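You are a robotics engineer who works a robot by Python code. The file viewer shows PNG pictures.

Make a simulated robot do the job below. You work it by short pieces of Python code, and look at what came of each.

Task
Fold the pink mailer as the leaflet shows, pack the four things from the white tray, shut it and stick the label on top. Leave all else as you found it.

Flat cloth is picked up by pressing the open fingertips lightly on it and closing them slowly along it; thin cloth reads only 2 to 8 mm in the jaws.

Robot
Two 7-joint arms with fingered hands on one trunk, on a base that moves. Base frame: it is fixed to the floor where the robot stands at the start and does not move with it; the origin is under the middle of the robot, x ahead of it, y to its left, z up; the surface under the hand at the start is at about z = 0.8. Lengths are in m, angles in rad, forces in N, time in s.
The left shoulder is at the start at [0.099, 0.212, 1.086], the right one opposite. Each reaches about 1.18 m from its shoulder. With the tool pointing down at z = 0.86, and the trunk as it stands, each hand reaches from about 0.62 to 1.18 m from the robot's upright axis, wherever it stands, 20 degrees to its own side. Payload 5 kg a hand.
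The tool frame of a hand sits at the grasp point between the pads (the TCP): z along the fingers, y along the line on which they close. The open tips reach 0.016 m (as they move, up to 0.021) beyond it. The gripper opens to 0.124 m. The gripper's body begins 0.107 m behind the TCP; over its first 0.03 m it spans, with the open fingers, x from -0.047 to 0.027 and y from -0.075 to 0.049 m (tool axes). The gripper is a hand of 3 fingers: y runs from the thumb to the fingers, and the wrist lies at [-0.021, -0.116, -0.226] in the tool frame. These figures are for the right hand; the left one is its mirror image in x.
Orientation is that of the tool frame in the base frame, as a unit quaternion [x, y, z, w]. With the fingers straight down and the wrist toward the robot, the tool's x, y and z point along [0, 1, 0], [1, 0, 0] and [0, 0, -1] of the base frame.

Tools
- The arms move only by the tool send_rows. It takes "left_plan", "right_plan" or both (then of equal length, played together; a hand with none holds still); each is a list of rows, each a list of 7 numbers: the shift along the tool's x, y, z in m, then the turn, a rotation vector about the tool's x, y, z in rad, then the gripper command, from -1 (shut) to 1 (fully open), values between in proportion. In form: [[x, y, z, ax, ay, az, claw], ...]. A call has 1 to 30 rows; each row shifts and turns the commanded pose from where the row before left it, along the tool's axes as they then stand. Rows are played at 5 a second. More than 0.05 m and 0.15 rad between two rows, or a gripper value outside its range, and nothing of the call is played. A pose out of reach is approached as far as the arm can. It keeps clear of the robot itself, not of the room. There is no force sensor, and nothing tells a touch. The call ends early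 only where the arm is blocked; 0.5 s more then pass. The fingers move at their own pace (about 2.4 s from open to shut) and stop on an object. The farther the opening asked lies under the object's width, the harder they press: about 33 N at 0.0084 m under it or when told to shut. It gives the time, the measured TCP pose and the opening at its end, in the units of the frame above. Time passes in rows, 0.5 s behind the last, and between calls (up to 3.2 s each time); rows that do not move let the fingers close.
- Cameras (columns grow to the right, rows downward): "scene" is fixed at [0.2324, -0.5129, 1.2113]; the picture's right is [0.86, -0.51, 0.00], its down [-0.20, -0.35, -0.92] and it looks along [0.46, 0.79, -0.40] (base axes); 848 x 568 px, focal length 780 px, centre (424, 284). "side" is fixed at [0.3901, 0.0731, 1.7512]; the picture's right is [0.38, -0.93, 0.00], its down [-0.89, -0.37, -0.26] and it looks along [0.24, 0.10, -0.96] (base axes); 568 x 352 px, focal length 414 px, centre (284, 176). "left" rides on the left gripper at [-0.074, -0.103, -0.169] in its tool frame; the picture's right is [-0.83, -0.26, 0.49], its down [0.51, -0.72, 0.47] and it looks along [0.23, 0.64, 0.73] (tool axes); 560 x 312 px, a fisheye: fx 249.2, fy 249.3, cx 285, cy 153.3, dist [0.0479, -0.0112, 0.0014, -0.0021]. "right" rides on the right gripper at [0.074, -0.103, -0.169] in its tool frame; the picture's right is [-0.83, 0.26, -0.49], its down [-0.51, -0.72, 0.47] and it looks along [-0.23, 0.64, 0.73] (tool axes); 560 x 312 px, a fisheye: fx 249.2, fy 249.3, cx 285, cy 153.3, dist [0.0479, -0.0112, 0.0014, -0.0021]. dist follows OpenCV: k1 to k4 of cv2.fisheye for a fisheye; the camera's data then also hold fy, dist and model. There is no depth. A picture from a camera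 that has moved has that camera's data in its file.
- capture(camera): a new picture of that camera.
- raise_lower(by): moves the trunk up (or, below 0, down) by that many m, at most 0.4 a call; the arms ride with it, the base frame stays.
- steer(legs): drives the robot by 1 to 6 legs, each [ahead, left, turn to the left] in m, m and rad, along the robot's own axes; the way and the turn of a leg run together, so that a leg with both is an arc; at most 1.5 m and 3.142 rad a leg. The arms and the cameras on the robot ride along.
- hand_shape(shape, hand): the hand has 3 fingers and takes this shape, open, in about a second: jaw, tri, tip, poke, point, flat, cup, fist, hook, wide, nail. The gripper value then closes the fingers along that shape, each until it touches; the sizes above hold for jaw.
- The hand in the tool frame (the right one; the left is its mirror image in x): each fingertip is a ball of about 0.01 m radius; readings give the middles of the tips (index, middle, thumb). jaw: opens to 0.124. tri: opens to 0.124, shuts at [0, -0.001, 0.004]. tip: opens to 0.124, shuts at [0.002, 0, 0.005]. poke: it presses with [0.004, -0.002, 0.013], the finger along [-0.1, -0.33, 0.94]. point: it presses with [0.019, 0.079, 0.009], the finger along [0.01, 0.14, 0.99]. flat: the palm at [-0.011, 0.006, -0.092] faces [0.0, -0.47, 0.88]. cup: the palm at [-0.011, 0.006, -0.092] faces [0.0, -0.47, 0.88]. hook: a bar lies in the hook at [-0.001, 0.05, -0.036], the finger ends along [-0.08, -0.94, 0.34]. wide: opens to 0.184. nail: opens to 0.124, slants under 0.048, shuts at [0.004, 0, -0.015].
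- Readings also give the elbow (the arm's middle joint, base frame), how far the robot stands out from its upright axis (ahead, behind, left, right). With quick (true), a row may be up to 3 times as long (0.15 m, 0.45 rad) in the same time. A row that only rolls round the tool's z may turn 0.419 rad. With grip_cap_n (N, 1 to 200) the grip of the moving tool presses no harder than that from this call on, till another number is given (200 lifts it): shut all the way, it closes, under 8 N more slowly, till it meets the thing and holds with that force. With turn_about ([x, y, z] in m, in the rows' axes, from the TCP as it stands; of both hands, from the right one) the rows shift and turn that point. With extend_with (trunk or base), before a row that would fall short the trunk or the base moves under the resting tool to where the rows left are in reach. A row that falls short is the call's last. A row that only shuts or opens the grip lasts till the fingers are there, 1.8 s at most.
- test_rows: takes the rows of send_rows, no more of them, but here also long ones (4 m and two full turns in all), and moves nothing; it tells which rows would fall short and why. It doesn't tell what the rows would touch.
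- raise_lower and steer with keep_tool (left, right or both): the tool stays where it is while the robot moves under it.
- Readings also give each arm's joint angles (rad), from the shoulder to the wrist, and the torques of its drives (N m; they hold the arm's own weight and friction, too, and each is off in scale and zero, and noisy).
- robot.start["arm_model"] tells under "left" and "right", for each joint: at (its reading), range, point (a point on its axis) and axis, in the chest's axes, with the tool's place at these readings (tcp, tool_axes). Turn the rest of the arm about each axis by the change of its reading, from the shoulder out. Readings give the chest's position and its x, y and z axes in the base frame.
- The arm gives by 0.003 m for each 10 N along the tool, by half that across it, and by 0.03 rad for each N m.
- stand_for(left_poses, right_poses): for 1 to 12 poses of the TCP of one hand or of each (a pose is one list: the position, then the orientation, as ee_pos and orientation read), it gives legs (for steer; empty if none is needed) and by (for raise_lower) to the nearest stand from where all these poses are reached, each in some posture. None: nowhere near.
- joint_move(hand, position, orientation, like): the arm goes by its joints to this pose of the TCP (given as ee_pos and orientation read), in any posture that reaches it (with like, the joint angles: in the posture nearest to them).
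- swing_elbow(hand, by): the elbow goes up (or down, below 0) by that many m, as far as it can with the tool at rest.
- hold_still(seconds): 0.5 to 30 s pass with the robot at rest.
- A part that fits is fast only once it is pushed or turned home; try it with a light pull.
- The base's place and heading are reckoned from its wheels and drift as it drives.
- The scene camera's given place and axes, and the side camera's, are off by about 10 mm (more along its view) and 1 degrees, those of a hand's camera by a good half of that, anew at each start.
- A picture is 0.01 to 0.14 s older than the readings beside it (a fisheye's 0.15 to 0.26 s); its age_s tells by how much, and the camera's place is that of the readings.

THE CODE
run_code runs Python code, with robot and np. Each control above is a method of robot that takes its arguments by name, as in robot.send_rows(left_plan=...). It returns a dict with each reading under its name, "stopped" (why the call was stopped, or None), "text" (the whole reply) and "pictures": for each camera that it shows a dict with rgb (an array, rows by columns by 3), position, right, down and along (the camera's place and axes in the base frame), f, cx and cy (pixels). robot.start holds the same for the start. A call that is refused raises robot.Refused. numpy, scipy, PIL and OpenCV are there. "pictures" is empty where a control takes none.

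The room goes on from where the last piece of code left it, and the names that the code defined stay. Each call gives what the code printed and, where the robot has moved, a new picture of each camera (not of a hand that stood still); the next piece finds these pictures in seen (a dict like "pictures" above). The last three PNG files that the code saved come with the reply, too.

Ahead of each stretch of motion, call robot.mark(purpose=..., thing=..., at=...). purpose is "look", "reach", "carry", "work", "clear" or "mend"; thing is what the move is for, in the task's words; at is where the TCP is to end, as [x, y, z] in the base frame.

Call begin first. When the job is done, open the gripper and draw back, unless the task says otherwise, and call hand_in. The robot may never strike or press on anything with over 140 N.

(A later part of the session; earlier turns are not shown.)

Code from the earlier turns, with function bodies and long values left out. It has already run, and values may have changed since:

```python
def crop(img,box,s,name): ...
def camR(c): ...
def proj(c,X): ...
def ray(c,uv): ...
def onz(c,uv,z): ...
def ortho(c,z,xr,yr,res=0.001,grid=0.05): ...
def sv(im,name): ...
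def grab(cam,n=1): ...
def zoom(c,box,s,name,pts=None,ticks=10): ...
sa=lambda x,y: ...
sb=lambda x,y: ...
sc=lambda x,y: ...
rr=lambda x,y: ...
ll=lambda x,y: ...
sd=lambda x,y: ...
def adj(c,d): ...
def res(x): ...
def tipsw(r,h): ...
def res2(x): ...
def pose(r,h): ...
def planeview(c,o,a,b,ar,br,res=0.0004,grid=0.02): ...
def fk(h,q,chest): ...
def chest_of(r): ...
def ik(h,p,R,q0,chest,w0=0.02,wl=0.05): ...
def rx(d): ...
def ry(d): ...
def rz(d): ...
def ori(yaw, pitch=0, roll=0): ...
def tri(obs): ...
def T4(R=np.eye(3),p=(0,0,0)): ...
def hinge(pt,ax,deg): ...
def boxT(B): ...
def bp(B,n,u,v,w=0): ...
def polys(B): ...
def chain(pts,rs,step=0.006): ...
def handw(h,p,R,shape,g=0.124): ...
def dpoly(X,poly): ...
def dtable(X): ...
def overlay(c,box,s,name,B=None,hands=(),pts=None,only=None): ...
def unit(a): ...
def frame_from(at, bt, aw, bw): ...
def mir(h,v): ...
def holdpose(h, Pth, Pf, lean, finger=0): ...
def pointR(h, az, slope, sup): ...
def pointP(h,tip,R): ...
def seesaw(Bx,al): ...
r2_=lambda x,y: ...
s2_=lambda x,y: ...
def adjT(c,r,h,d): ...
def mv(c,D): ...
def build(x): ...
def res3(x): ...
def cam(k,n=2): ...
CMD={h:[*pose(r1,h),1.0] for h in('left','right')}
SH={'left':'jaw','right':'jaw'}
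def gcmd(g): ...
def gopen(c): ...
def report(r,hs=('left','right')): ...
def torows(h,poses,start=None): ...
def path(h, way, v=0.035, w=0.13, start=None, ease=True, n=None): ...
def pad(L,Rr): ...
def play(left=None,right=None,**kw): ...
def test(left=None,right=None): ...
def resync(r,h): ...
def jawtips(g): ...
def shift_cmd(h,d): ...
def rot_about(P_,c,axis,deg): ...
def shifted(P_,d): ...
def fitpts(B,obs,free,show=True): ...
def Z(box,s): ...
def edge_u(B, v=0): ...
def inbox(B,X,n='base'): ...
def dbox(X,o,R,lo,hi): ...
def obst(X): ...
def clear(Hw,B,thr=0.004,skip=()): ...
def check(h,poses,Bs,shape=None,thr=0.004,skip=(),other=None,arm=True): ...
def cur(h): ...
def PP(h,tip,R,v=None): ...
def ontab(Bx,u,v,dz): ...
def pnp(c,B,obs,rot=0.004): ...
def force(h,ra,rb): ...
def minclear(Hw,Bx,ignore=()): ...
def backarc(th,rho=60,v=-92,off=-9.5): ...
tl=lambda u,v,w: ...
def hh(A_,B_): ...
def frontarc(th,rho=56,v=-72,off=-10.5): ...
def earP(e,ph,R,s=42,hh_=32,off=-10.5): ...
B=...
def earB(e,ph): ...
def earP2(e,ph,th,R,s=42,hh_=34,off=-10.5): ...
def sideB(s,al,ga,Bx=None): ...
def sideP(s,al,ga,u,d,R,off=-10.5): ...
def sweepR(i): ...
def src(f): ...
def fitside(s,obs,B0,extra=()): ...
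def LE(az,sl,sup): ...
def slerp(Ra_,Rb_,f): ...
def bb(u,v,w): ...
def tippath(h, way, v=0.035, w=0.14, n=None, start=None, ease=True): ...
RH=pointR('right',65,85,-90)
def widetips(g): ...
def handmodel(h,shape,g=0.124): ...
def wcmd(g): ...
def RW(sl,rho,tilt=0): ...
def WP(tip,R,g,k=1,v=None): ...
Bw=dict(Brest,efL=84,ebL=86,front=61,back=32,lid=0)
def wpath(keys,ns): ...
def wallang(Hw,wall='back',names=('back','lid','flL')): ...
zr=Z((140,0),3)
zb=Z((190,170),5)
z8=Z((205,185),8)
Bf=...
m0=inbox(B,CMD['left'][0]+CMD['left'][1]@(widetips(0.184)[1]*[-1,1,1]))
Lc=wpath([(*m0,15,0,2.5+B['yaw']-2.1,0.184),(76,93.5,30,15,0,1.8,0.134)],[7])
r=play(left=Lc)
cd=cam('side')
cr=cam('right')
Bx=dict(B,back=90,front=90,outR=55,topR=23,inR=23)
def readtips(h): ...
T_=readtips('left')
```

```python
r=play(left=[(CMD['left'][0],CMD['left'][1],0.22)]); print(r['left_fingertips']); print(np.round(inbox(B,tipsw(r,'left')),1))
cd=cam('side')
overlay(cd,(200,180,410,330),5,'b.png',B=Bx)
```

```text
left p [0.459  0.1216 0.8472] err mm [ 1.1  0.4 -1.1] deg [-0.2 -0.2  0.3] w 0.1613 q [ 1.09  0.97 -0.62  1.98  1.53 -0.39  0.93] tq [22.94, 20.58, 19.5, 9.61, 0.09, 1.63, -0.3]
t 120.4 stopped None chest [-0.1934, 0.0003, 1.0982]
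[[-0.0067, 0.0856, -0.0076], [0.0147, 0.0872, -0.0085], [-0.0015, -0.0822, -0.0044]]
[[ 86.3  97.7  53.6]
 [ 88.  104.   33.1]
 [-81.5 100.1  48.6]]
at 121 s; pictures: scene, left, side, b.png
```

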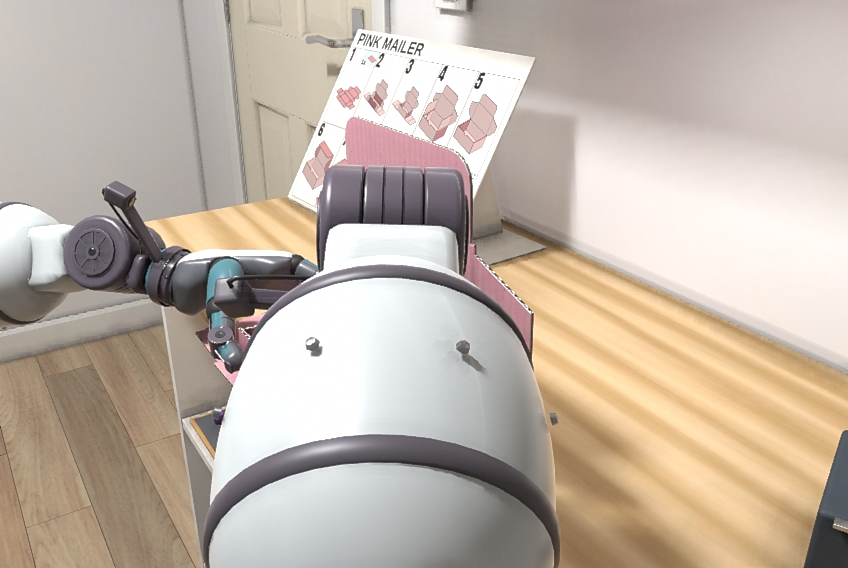

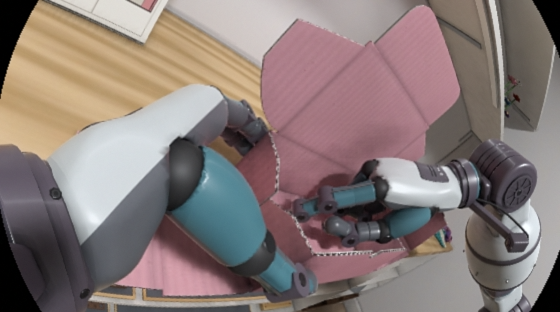

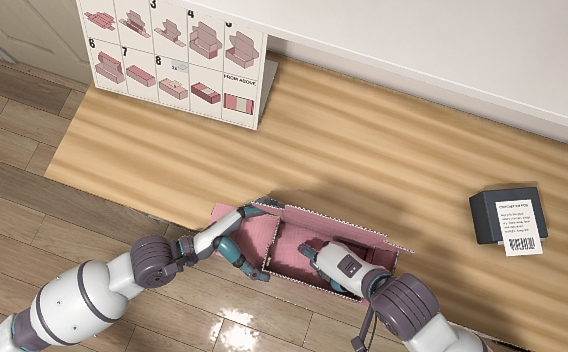

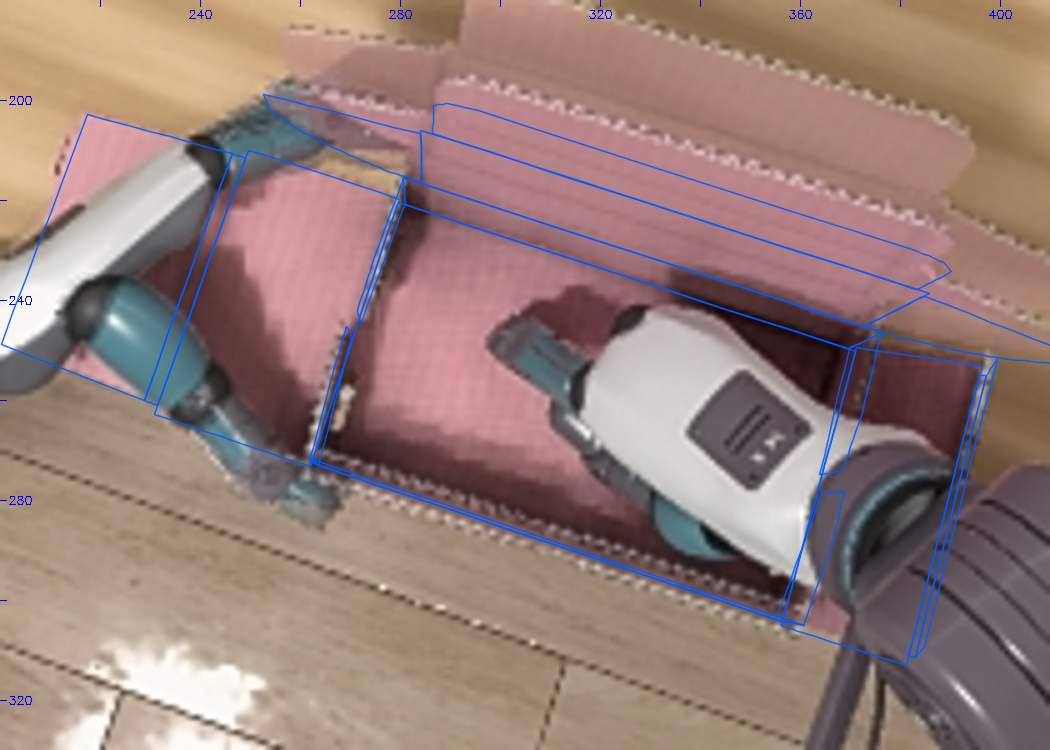

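```python
T_=readtips('left'); print((T_-CMD['left'][0])@CMD['left'][1]); print(inbox(B,T_))
cd=cam('side'); cr=cam('right'); cl=cam('left')
overlay(cd,(220,180,420,320),5.4,'b.png',B=Bx)
overlay(cr,(140,0,480,312),3,'a.png',B=Bx)
overlay(cl,(160,60,460,312),3.4,'c.png',B=Bx)
```

```text
[[-0.007   0.071   0.002 ]
 [ 0.016   0.0734  0.001 ]
 [ 0.0006 -0.067   0.001 ]]
[[ 70.3231  87.98    52.4   ]
 [ 72.7796  94.8332  30.4   ]
 [-67.5092  95.0686  46.4   ]]
at 121 s; pictures: scene, side, b.png, a.png, c.png
```

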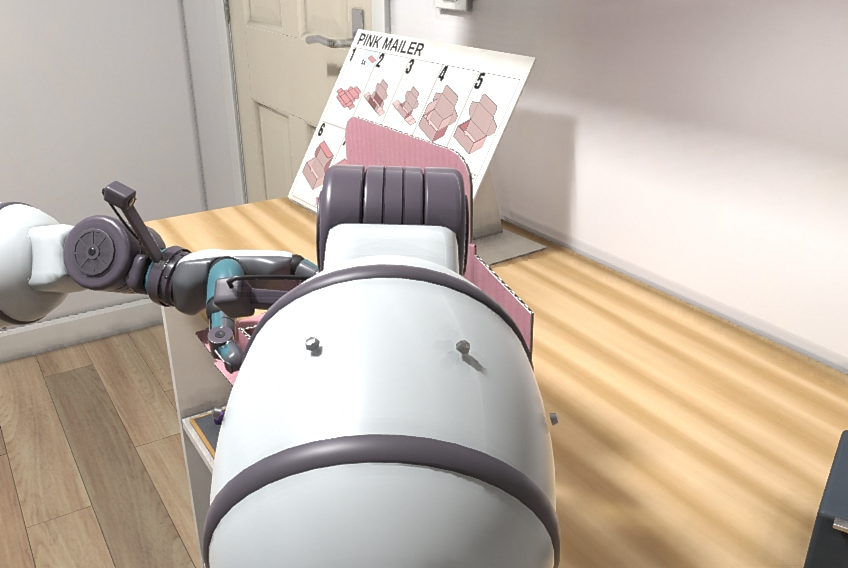

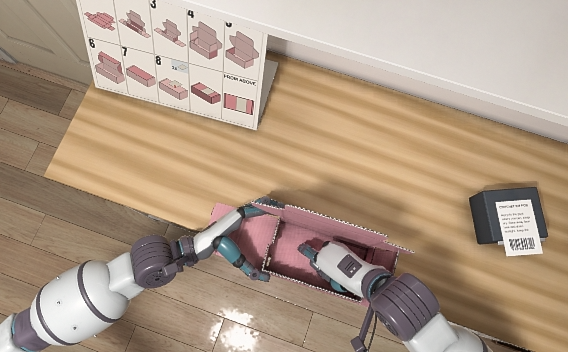

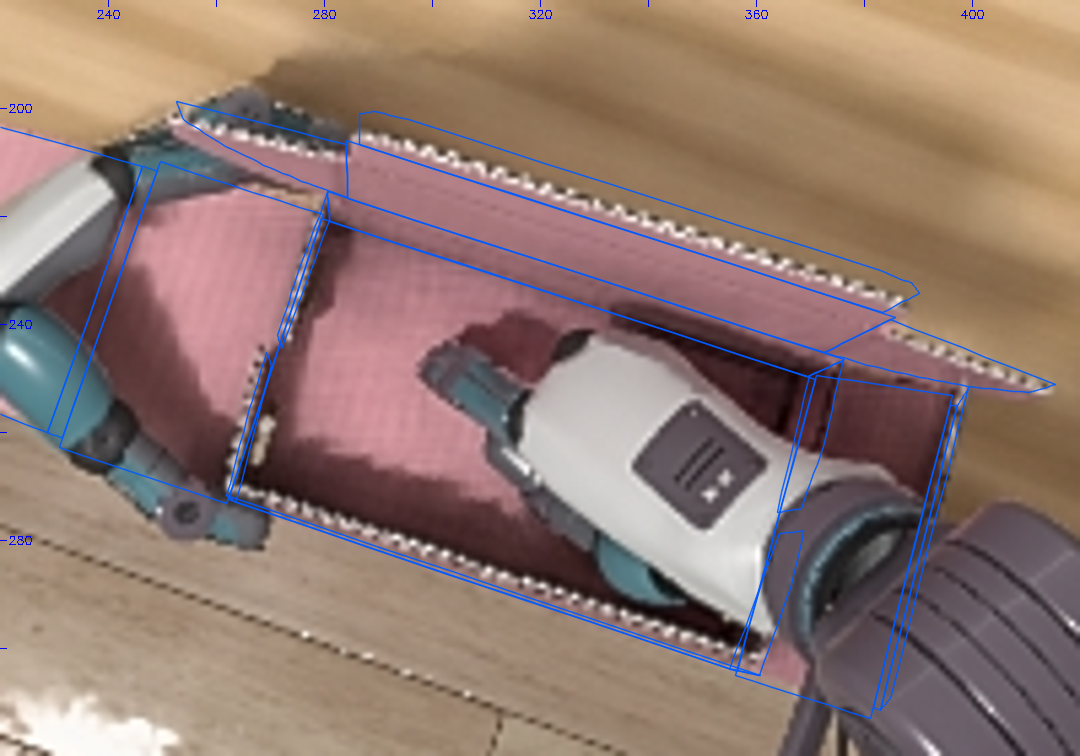

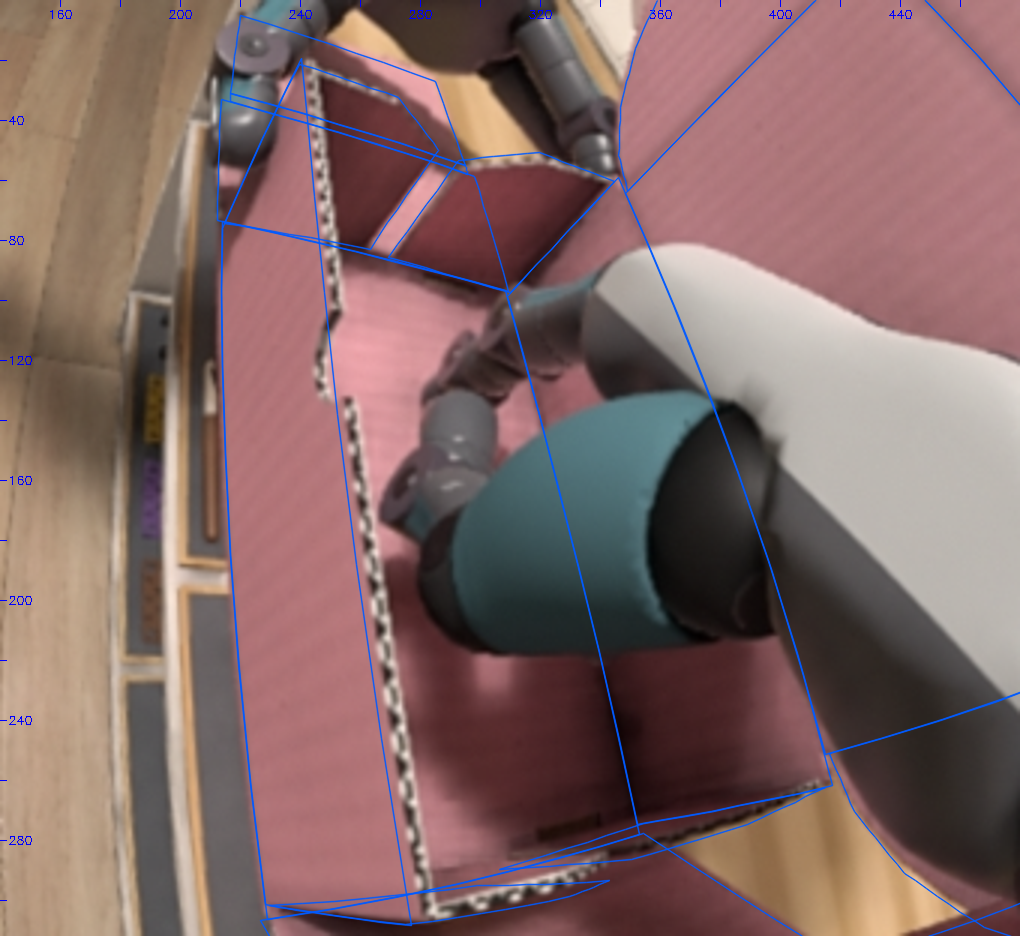

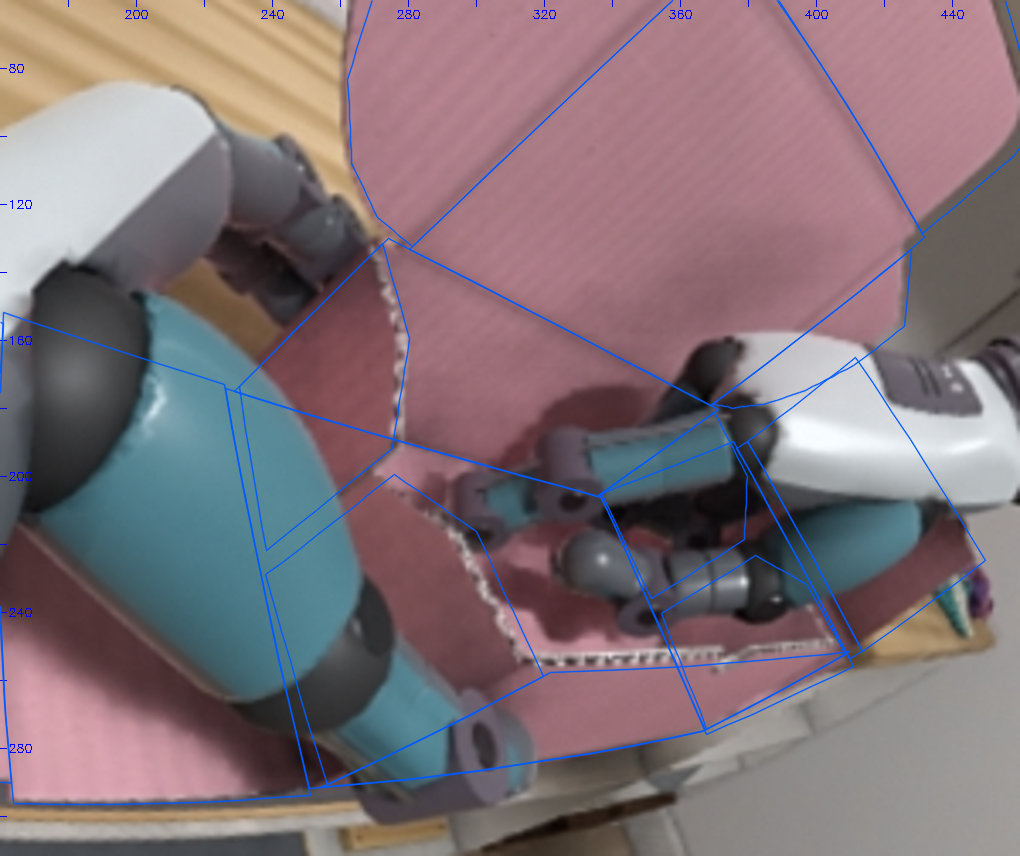

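```python
B.update(front=92,back=91,efR=87,ebR=89,outR=55,topR=23,inR=23)
def RJ(s,pitch,dy=0): return ori(B['yaw']+(90 if s=='R' else -90)+dy,pitch)
def JP(h,tip,R,g,v=None):
    t=jawtips(g)[:2].mean(0)*([1,1,1] if h=='right' else [-1,1,1]); return (tip-R@t,R,gcmd(g))+((v,) if v else ())
def rollP(s,al,ga,d,pitch,g,u=0,off=-11.3,dy=0):
    sg=1 if s=='L' else -1; Bx=sideB(s,al,ga)
    return JP('left' if sg>0 else 'right',bp(Bx,'in'+s,u,sg*(188.5+d),off),RJ(s,pitch,dy),g),Bx
LHh=handw('left',*CMD['left'][:2],'jaw',0.12)
Ra=tippath('right',[PP('right',bb(13,38,30),RH,0.015),PP('right',bb(2,30,100),slerp(RH,RJ('R',15),0.15)),PP('right',bb(-12,5,165),slerp(RH,RJ('R',15),0.8))])
check('right',Ra[1:],B,other=LHh,thr=0.012)
check('right',Ra[-1:],B,shape='jaw',other=LHh,thr=0.02)
RL1=[(55,46,48,30),(62,49,48,30),(70,53,47,31),(78,58,45,32),(86,64,42,33),(91,72,39,34),(91,80,37,34)]
Q1=[rollP('R',al,ga,d,p_,0.042) for al,ga,d,p_ in RL1]
Rb=path('right',[JP('right',bb(-4,-110,168),RJ('R',24),0.08),JP('right',bb(0,-166,150),RJ('R',30),0.05,0.025),JP('right',bb(0,-166,120),RJ('R',30),0.042,0.02)],start=Ra[-1],v=0.03)
check('right',Rb,B,shape='jaw',other=LHh,thr=0.01); print(len(Rb),[round(gopen(p[2]),3) for p in Rb])
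check('right',[q[0] for q in Q1],[q[1] for q in Q1],shape='jaw',other=LHh,thr=0.01)
for q in Q1: print(np.round(inbox(B,q[0][0]+jawtips(0.042)@q[0][1].T)).tolist())
```

```text
right 7 {'index/base': (11.0, 0)}
   q range [ 1.79  0.64 -1.09  1.68  1.33 -1.35 -0.61] [ 1.85  0.67 -0.87  1.83  1.8  -1.27 -0.06]
right 1 {'thumb/inR': (-8.0, 0), 'palm/tuck': (18.4, 0)}
   q range [ 1.79  0.64 -0.83  1.68  1.77 -1.38 -0.6 ] [ 1.79  0.64 -0.83  1.68  1.77 -1.38 -0.6 ]
right 8 {'thumb/inR': (0.7, 0)}
   q range [ 1.53  0.66 -0.8   1.55  1.81 -1.43 -1.04] [ 1.76  0.77 -0.59  1.68  2.11 -1.39 -0.65]
8 [0.117, 0.103, 0.09, 0.076, 0.062, 0.049, 0.044, 0.042]
right 7 {'index/inR': (-0.5, 6), 'middle/inR': (-0.5, 0), 'thumb/outR': (1.2, 6), 'thumb/topR': (4.3, 5), 'thumb/efR': (2.1, 6), 'thumb/ebR': (5.7, 6)}
   q range [ 1.45  0.61 -0.56  1.56  1.98 -1.45 -1.  ] [ 1.5   0.71 -0.52  1.61  2.03 -1.33 -0.96]
[[-12.0, -154.0, 116.0], [12.0, -154.0, 116.0], [-4.0, -208.0, 85.0]]
[[-12.0, -137.0, 120.0], [12.0, -136.0, 121.0], [-4.0, -191.0, 89.0]]
[[-12.0, -117.0, 121.0], [12.0, -116.0, 121.0], [-4.0, -170.0, 89.0]]
[[-12.0, -98.0, 117.0], [12.0, -97.0, 118.0], [-4.0, -151.0, 85.0]]
[[-12.0, -80.0, 110.0], [12.0, -80.0, 110.0], [-4.0, -132.0, 76.0]]
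[[-12.0, -70.0, 101.0], [12.0, -69.0, 101.0], [-4.0, -121.0, 66.0]]
[[-12.0, -68.0, 95.0], [12.0, -68.0, 96.0], [-4.0, -120.0, 61.0]]
at 121 s; pictures: none, as the robot has not moved
```

```python
Ra=tippath('right',[PP('right',bb(13,38,30),RH,0.015),PP('right',bb(2,30,100),slerp(RH,RJ('R',8),0.15)),PP('right',bb(-10,5,180),slerp(RH,RJ('R',8),0.85))])
Rb=path('right',[JP('right',bb(-4,-100,176),RJ('R',17),0.085),JP('right',bb(0,-166,152),RJ('R',28),0.05,0.025),JP('right',bb(0,-166,120),RJ('R',30),0.042,0.02)],start=Ra[-1],v=0.03)
check('right',Ra[1:],B,other=LHh,thr=0.012); check('right',Ra[-1:]+Rb,B,shape='jaw',other=LHh,thr=0.015)
robot.mark(purpose='reach',thing='right side wall of the pink mailer',at=Rb[-1][0].tolist())
r=play(right=Ra)
r=robot.hand_shape(shape='jaw',hand='right'); SH['right']='jaw'; report(r); print(np.round(inbox(B,tipsw(r,'left')),1))
cd=cam('side'); cl=cam('left'); cs=cam('scene')
overlay(cd,(220,180,420,320),5.4,'b.png',B=B)
overlay(cl,(200,60,500,312),3.4,'c.png',B=B)
```

```text
right 7 {'index/base': (10.8, 0)}
   q range [ 1.79  0.62 -1.09  1.65  1.33 -1.44 -0.59] [ 1.9   0.65 -0.91  1.83  1.79 -1.27 -0.06]
right 9 {'thumb/inR': (15.0, 0), 'index/inR': (12.7, 8), 'middle/inR': (12.2, 8)}
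   q range [ 1.55  0.61 -0.87  1.55  1.76 -1.46 -1.05] [ 1.87  0.78 -0.62  1.65  2.12 -1.4  -0.59]
right p [ 0.4744 -0.0455  0.9726] err mm [ 2.  -0.2 -0. ] deg [ 0.1  0.1 -0.1] w 0.1189 q [ 1.88  0.61 -0.89  1.64  1.77 -1.45 -0.59] tq [61.48, 2.81, 18.32, 5.44, 0.65, 0.92, 0.09]
t 123.5 stopped None chest [-0.1939, -0.0007, 1.1001]
left p [0.4596 0.1216 0.8473] err mm [ 1.7  0.4 -1. ] deg [-0.1 -0.4  0.2] w 0.1086 q [ 1.09  0.97 -0.62  1.98  1.54 -0.39  0.92] tq [21.85, 21.58, 18.61, 8.1, 0.0, 1.06, -0.27]
right p [ 0.4742 -0.0457  0.9722] err mm [ 1.8 -0.4 -0.4] deg [ 0.1 -0.  -0. ] w 0.1125 q [ 1.88  0.61 -0.89  1.64  1.78 -1.45 -0.6 ] tq [60.83, 3.06, 18.51, 5.32, 0.58, 0.93, 0.2]
t 124.4 stopped None chest [-0.1939, -0.0007, 1.1001]
[[ 67.2  85.9  53. ]
 [ 69.2  91.2  29.1]
 [-70.8  93.9  47.1]]
at 127 s; pictures: scene, right, left, side, b.png, c.png
```

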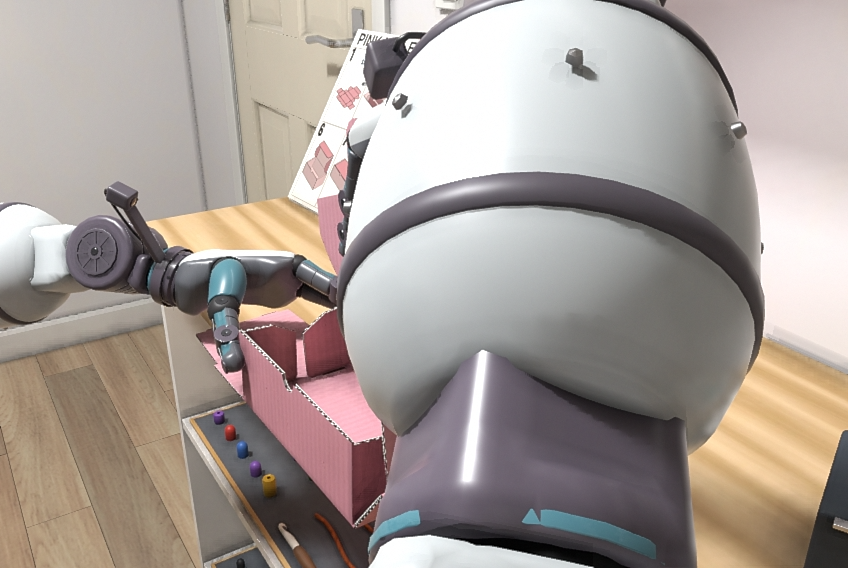

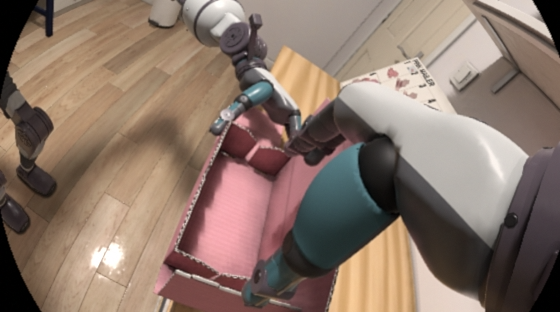

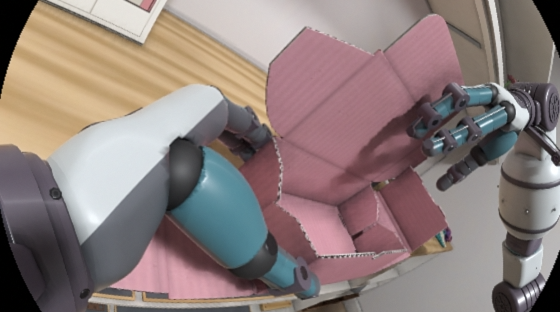

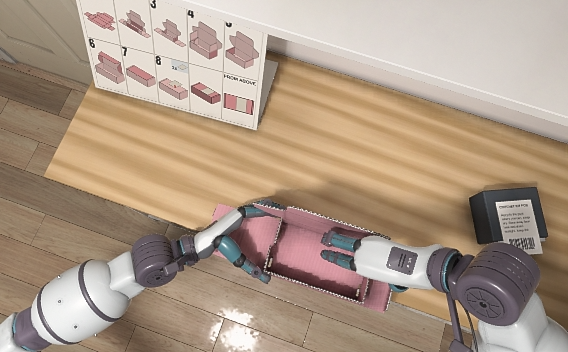

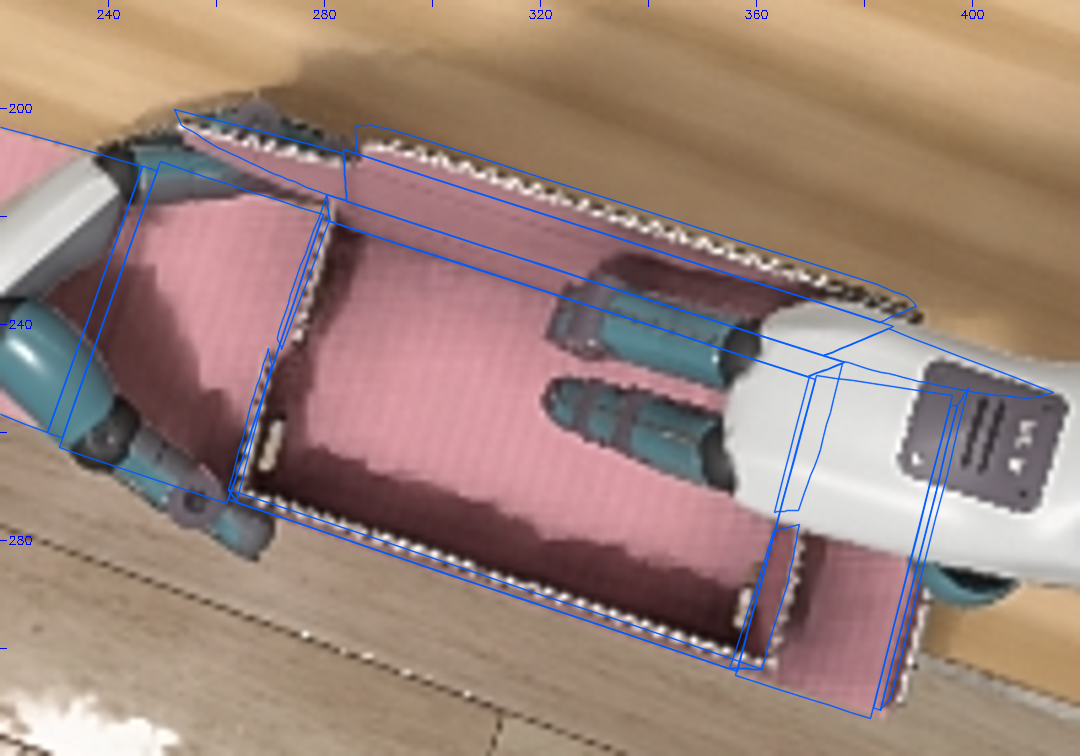

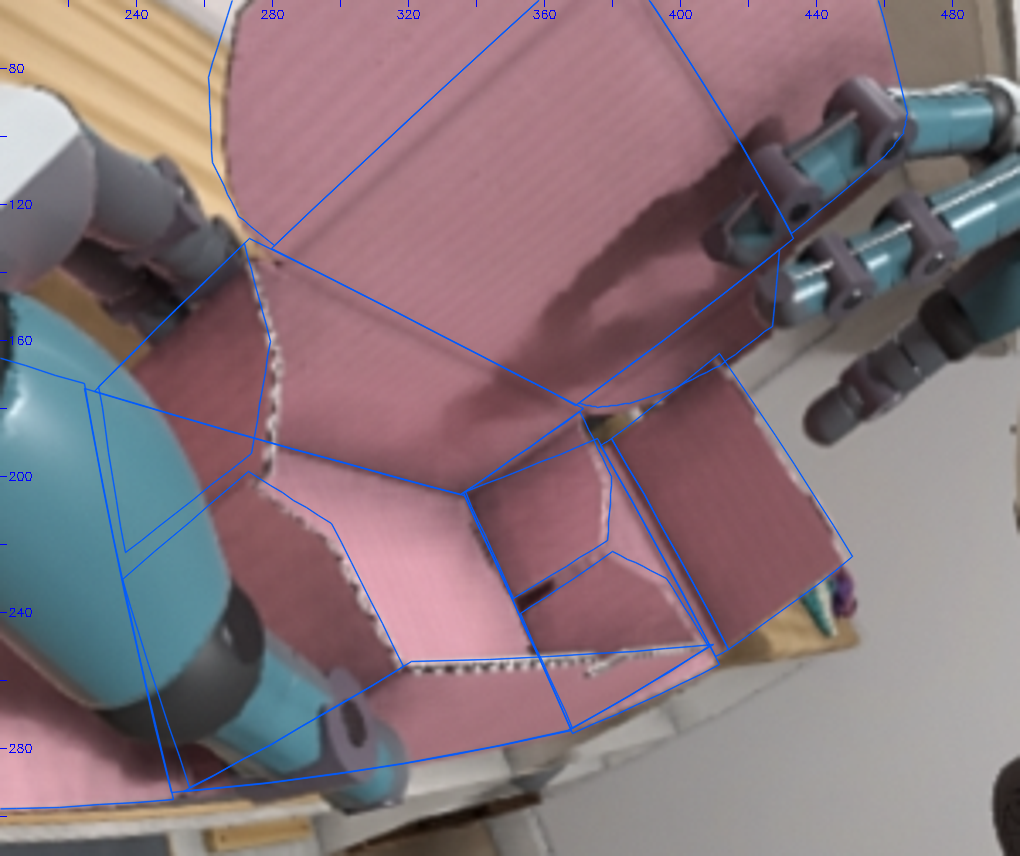

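```python
cd2=cam('side'); cs2=cam('scene'); cr2=cam('right')
overlay(cd2,(220,180,420,320),5.4,'b.png',B=B)
overlay(cs2,(170,250,430,550),3.6,'a.png',B=B)
overlay(cr2,(140,70,380,312),4.2,'c.png',B=B)
print(np.abs(cd2['rgb'].astype(float)-cd['rgb'])[200:310,240:400].mean())
```

```text
0.9748674242424242
at 132 s; pictures: b.png, a.png, c.png
```

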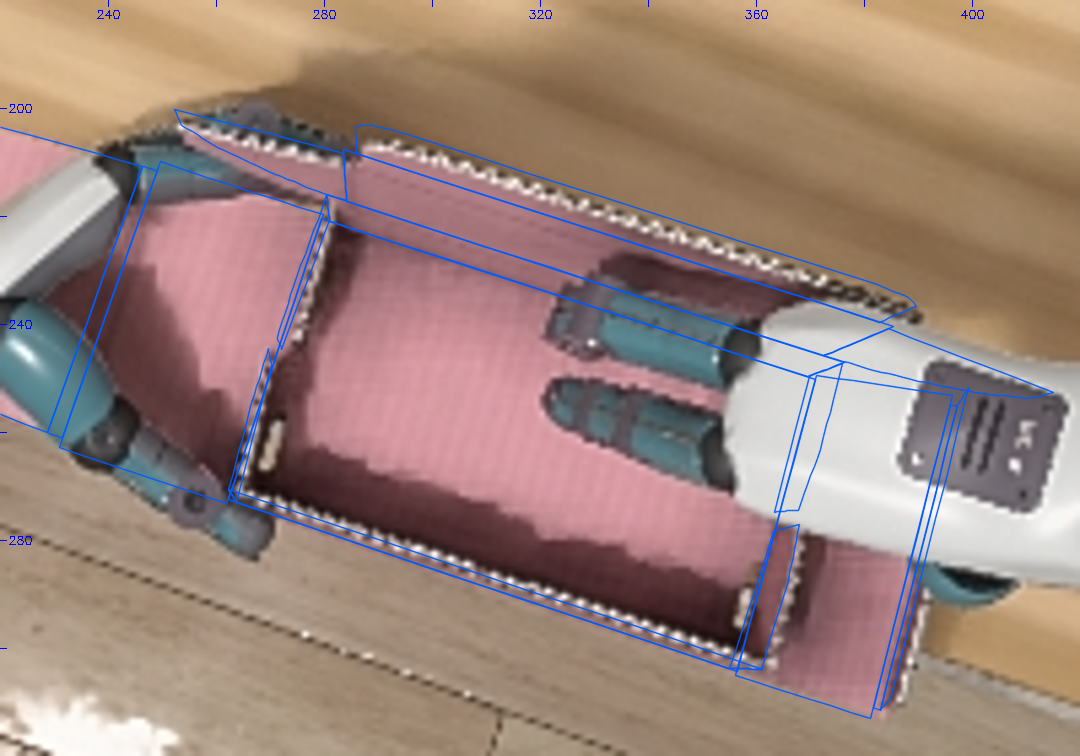

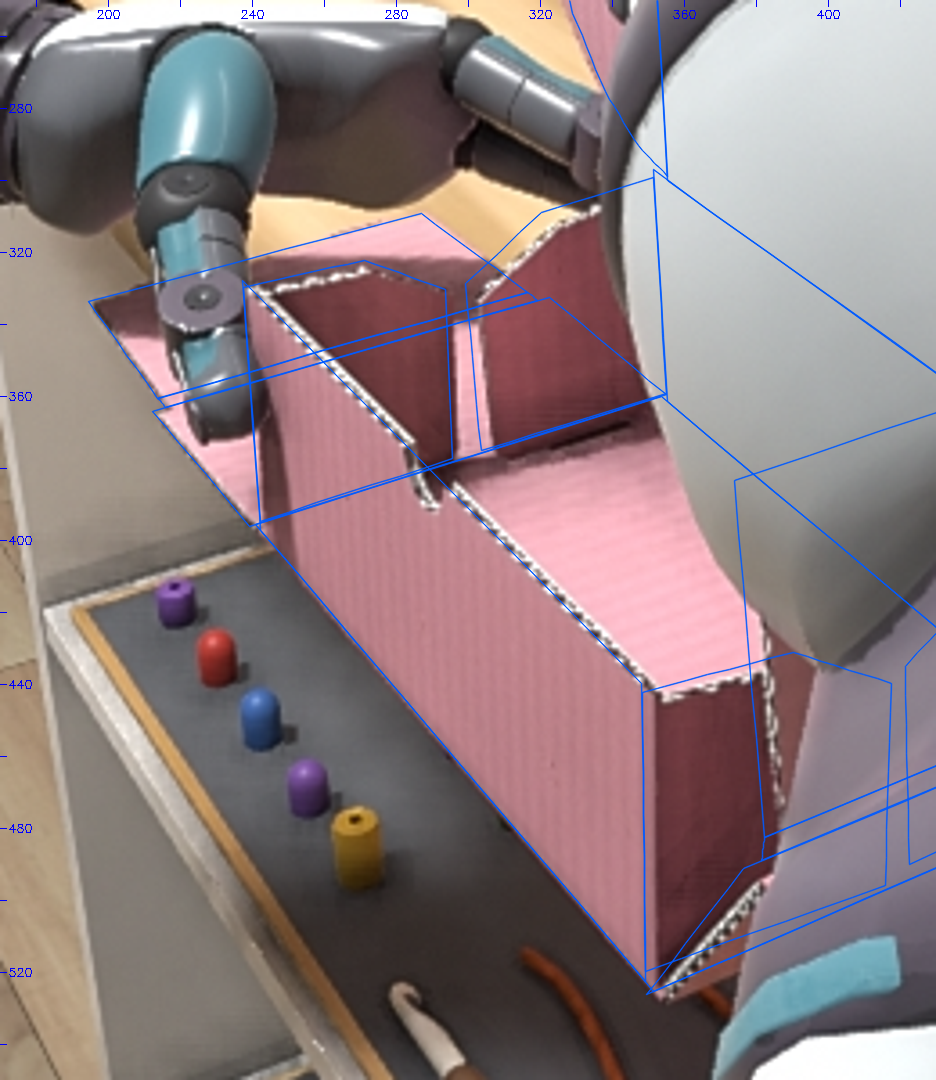

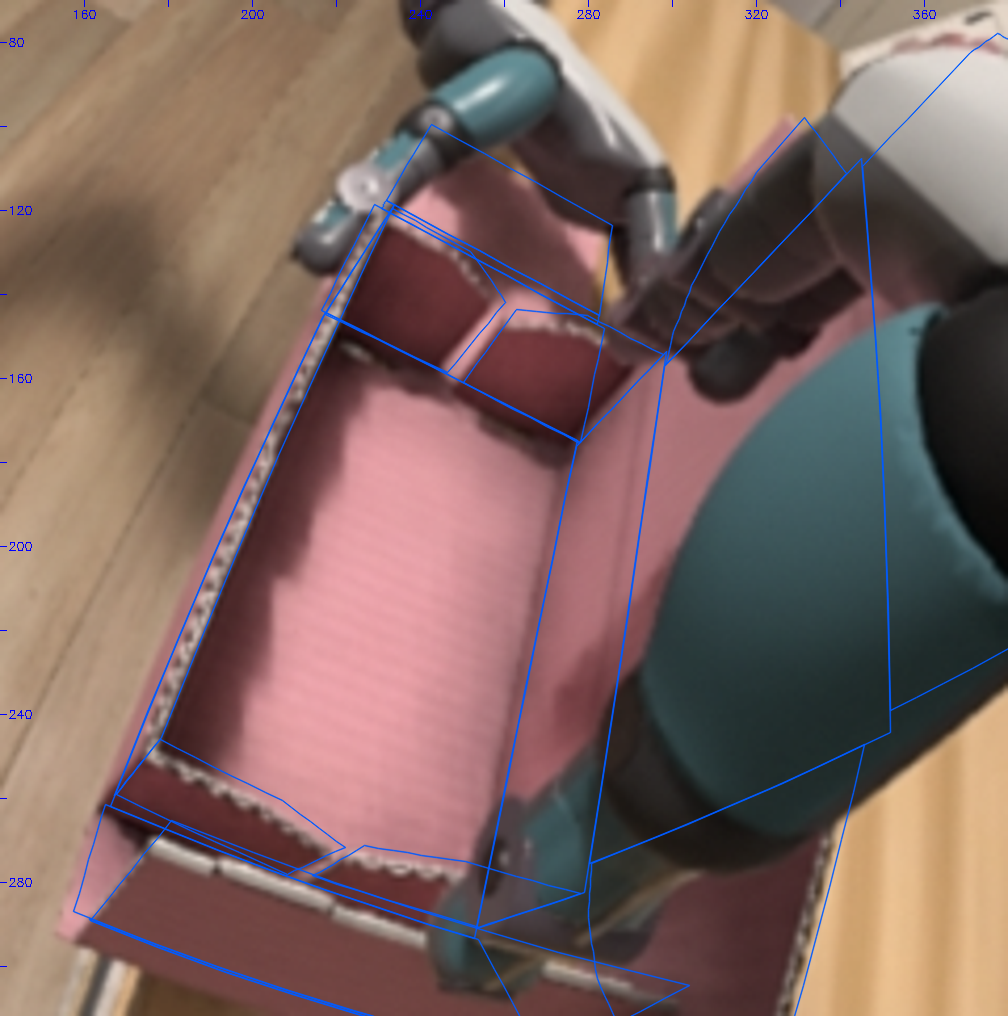

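```python
za=Z((170,250),3.6); zb=Z((220,180),5.4)
B=fitpts(B,[(cs2,'front',(-134.5,-105),za(657,693)),(cs2,'base',(-61.3,-105),za(660,990)),(cs2,'front',(-134.5,105),za(258,290)),(cd2,'front',(-134.5,-105),zb(768,663)),(cd2,'front',(-134.5,105),zb(243,494)),(cd2,'back',(134.7,105),zb(332,203)),(cd2,'base',(-32.3,102),zb(270,445)),(cd2,'base',(-32.3,-102),zb(745,607))],['x','y','yaw','front','back'])
Rb=path('right',[JP('right',bb(-4,-100,176),RJ('R',17),0.085),JP('right',bb(0,-166,152),RJ('R',28),0.05,0.025),JP('right',bb(0,-166,120),RJ('R',30),0.042,0.02)],v=0.03)
Q1=[rollP('R',al,ga,d,p_,0.042) for al,ga,d,p_ in RL1[:6]]
r=play(right=Rb)
robot.mark(purpose='work',thing='right side wall of the pink mailer (roll the inner wall in)',at=Q1[-1][0][0].tolist())
r=play(right=[q[0] for q in Q1]); print(np.round(inbox(B,tipsw(r,'right')),1),np.round(inbox(B,tipsw(r,'left')),1))
cd=cam('side',1); cl=cam('left',1)
overlay(cd,(220,180,420,320),5.4,'b.png',B=Q1[-1][1])
overlay(cl,(230,120,480,300),4.2,'c.png',B=Q1[-1][1])
```

```text
{'x': 0.465, 'y': 0.0234, 'yaw': 3.9, 'front': 93.1, 'back': 92.8} res [0.9 1.2 1.8 1.5 1.1 0.4 1.3 2. ]
right p [ 0.4758 -0.1692  0.9101] err mm [ 1.6  2.5 -0.3] deg [-0.2  0.2 -0.2] w 0.0431 q [ 1.56  0.78 -0.64  1.55  2.13 -1.4  -1.05] tq [54.67, 13.28, 17.55, 8.46, 1.24, 0.8, 0.11]
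t 136.4 stopped None chest [-0.1934, -0.0014, 1.0994]
right p [ 0.4672 -0.0759  0.8895] err mm [-0.4 -1.5  0.2] deg [-0.   0.  -0.1] w 0.0433 q [ 1.52  0.69 -0.68  1.61  2.08 -1.26 -1.02] tq [53.36, 8.42, 15.21, 10.0, 0.95, 0.82, -0.02]
t 138.1 stopped None chest [-0.1937, -0.0015, 1.0994]
[[ -12.   -69.8  100.6]
 [  11.3  -70.1  101.7]
 [  -4.7 -124.3   66.1]] [[ 68.6  91.2  53.1]
 [ 69.2  95.9  29.1]
 [-71.1  98.6  46.5]]
at 138 s; pictures: scene, right, side, b.png, c.png
```

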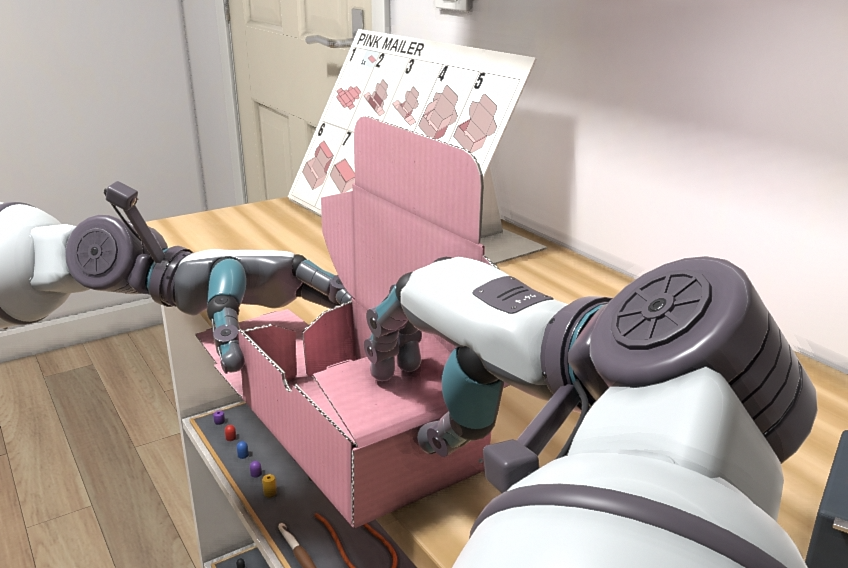

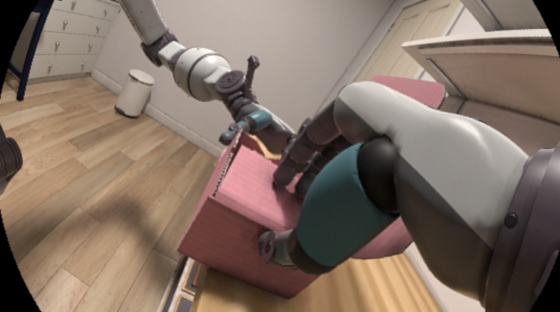

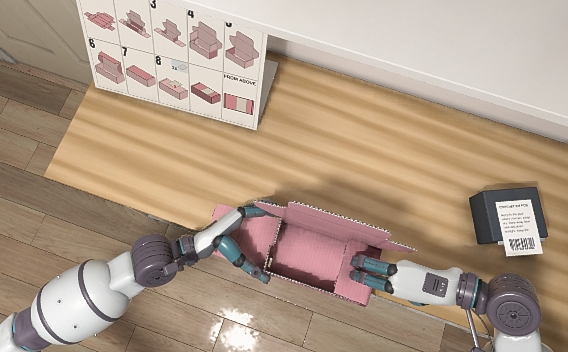

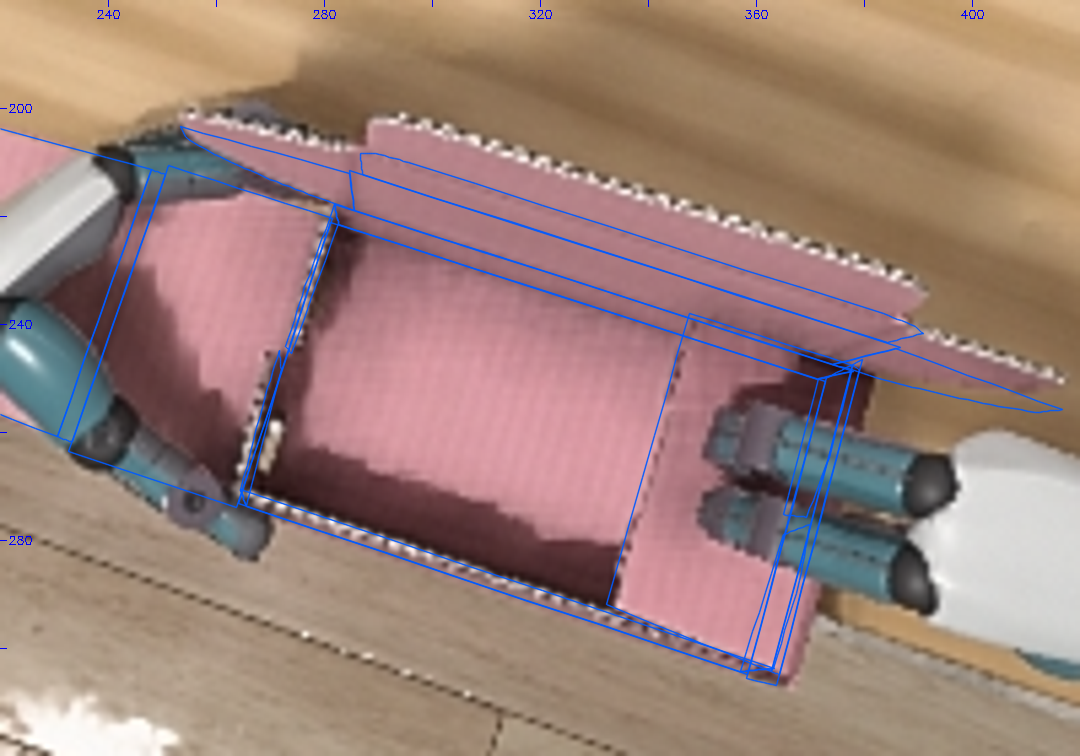

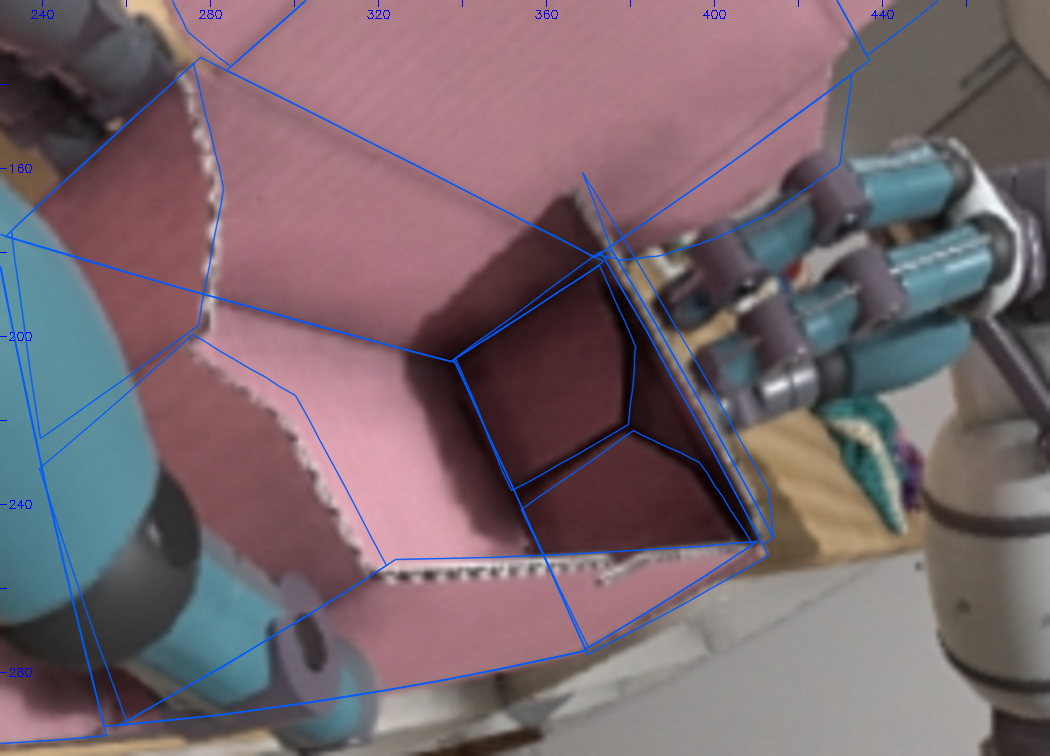

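```python
cs=cam('scene',2); cr=cam('right',2)
Bx=sideB('R',88,75)
overlay(cs,(280,320,520,540),4.6,'a.png',B=Bx,only=('front','outR','topR','inR','back','base'))
zoom(cr,(170,110,330,280),6,'b.png')
```

```text
at 138 s; pictures: a.png, b.png
```

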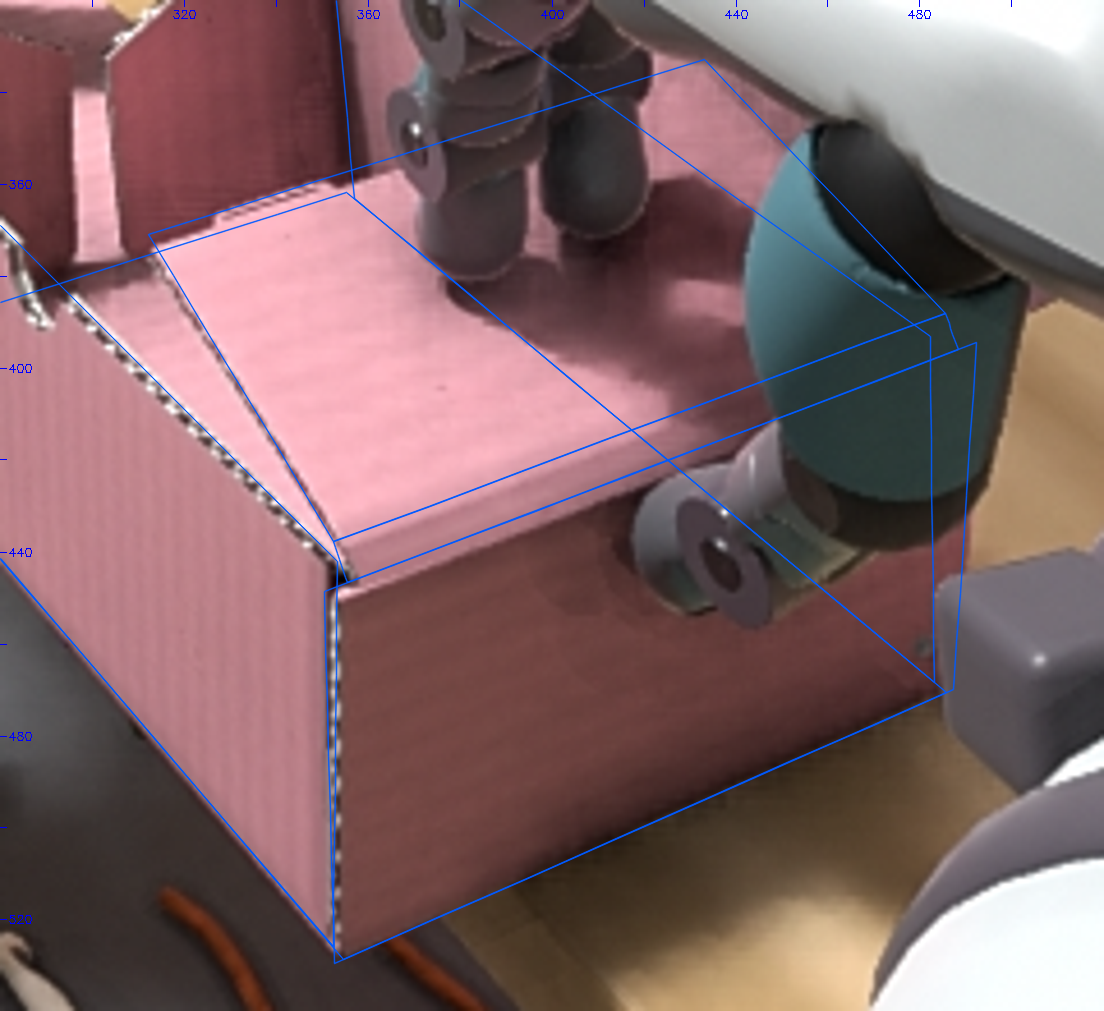

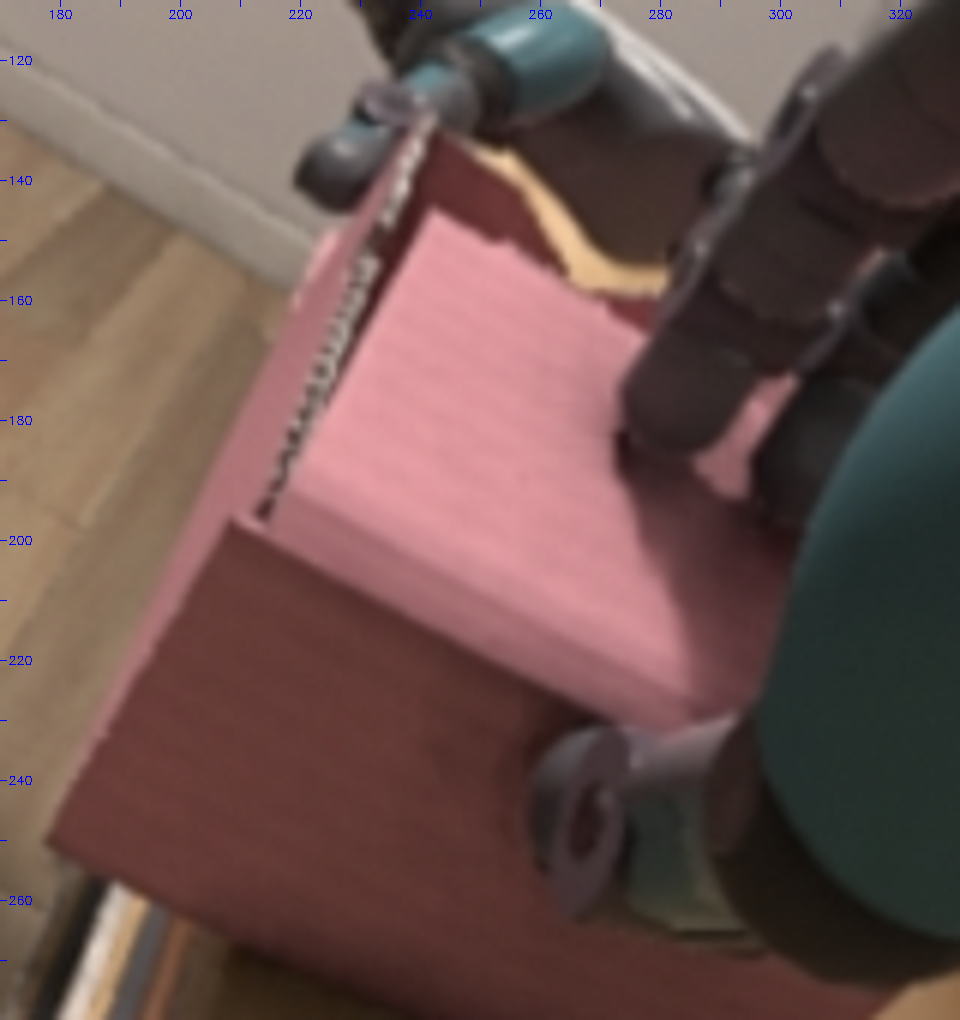

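```python
m0=inbox(B,CMD['left'][0]+CMD['left'][1]@(widetips(0.136)[1]*[-1,1,1])); print(m0)
k1=(75.5,92,33,19,-10.5,4.0,0.136)
Lr=path('left',[WP(bb(*k1[:3]),RW(*k1[3:6]),k1[6])],n=4,ease=False); Lr=[(p,R,wcmd(0.136)) for p,R,g in Lr]
for P_ in Lr: print(np.round(inbox(B,P_[0]+(widetips(0.136)*[-1,1,1])@P_[1].T),1).tolist())
check('left',Lr,dict(B,front=89,back=87),thr=0.008)
Q2=rollP('R',90,79,37,34,0.042)
print(np.round(inbox(B,Q2[0][0]+jawtips(0.043)@Q2[0][1].T),1))
```

```text
[77.0932 98.0962 30.1231]
[[75.5, 90.6, 55.0], [76.9, 96.7, 30.8], [-79.8, 100.7, 41.6]]
[[74.1, 88.7, 55.6], [76.6, 95.2, 31.5], [-80.4, 100.2, 35.6]]
[[72.6, 86.7, 56.0], [76.1, 93.6, 32.3], [-80.9, 99.7, 29.7]]
[[70.9, 84.7, 56.5], [75.5, 92.0, 33.0], [-81.2, 99.3, 23.8]]
left 4 {'index/back': (-5.9, 3), 'index/ebL': (-5.9, 3), 'index/flL': (-1.1, 3), 'middle/back': (1.0, 3), 'middle/ebL': (2.4, 3), 'thumb/front': (0.8, 0), 'thumb/efL': (0.8, 0), 'index/lid': (2.0, 3)}
   q range [ 1.06  0.96 -0.62  1.98  1.55 -0.38  0.68] [ 1.08  0.97 -0.61  1.98  1.57 -0.35  0.86]
[[ -12.   -70.1   96.6]
 [  12.   -69.5   97.3]
 [  -4.  -122.6   61.8]]
at 138 s; pictures: none, as the robot has not moved
```

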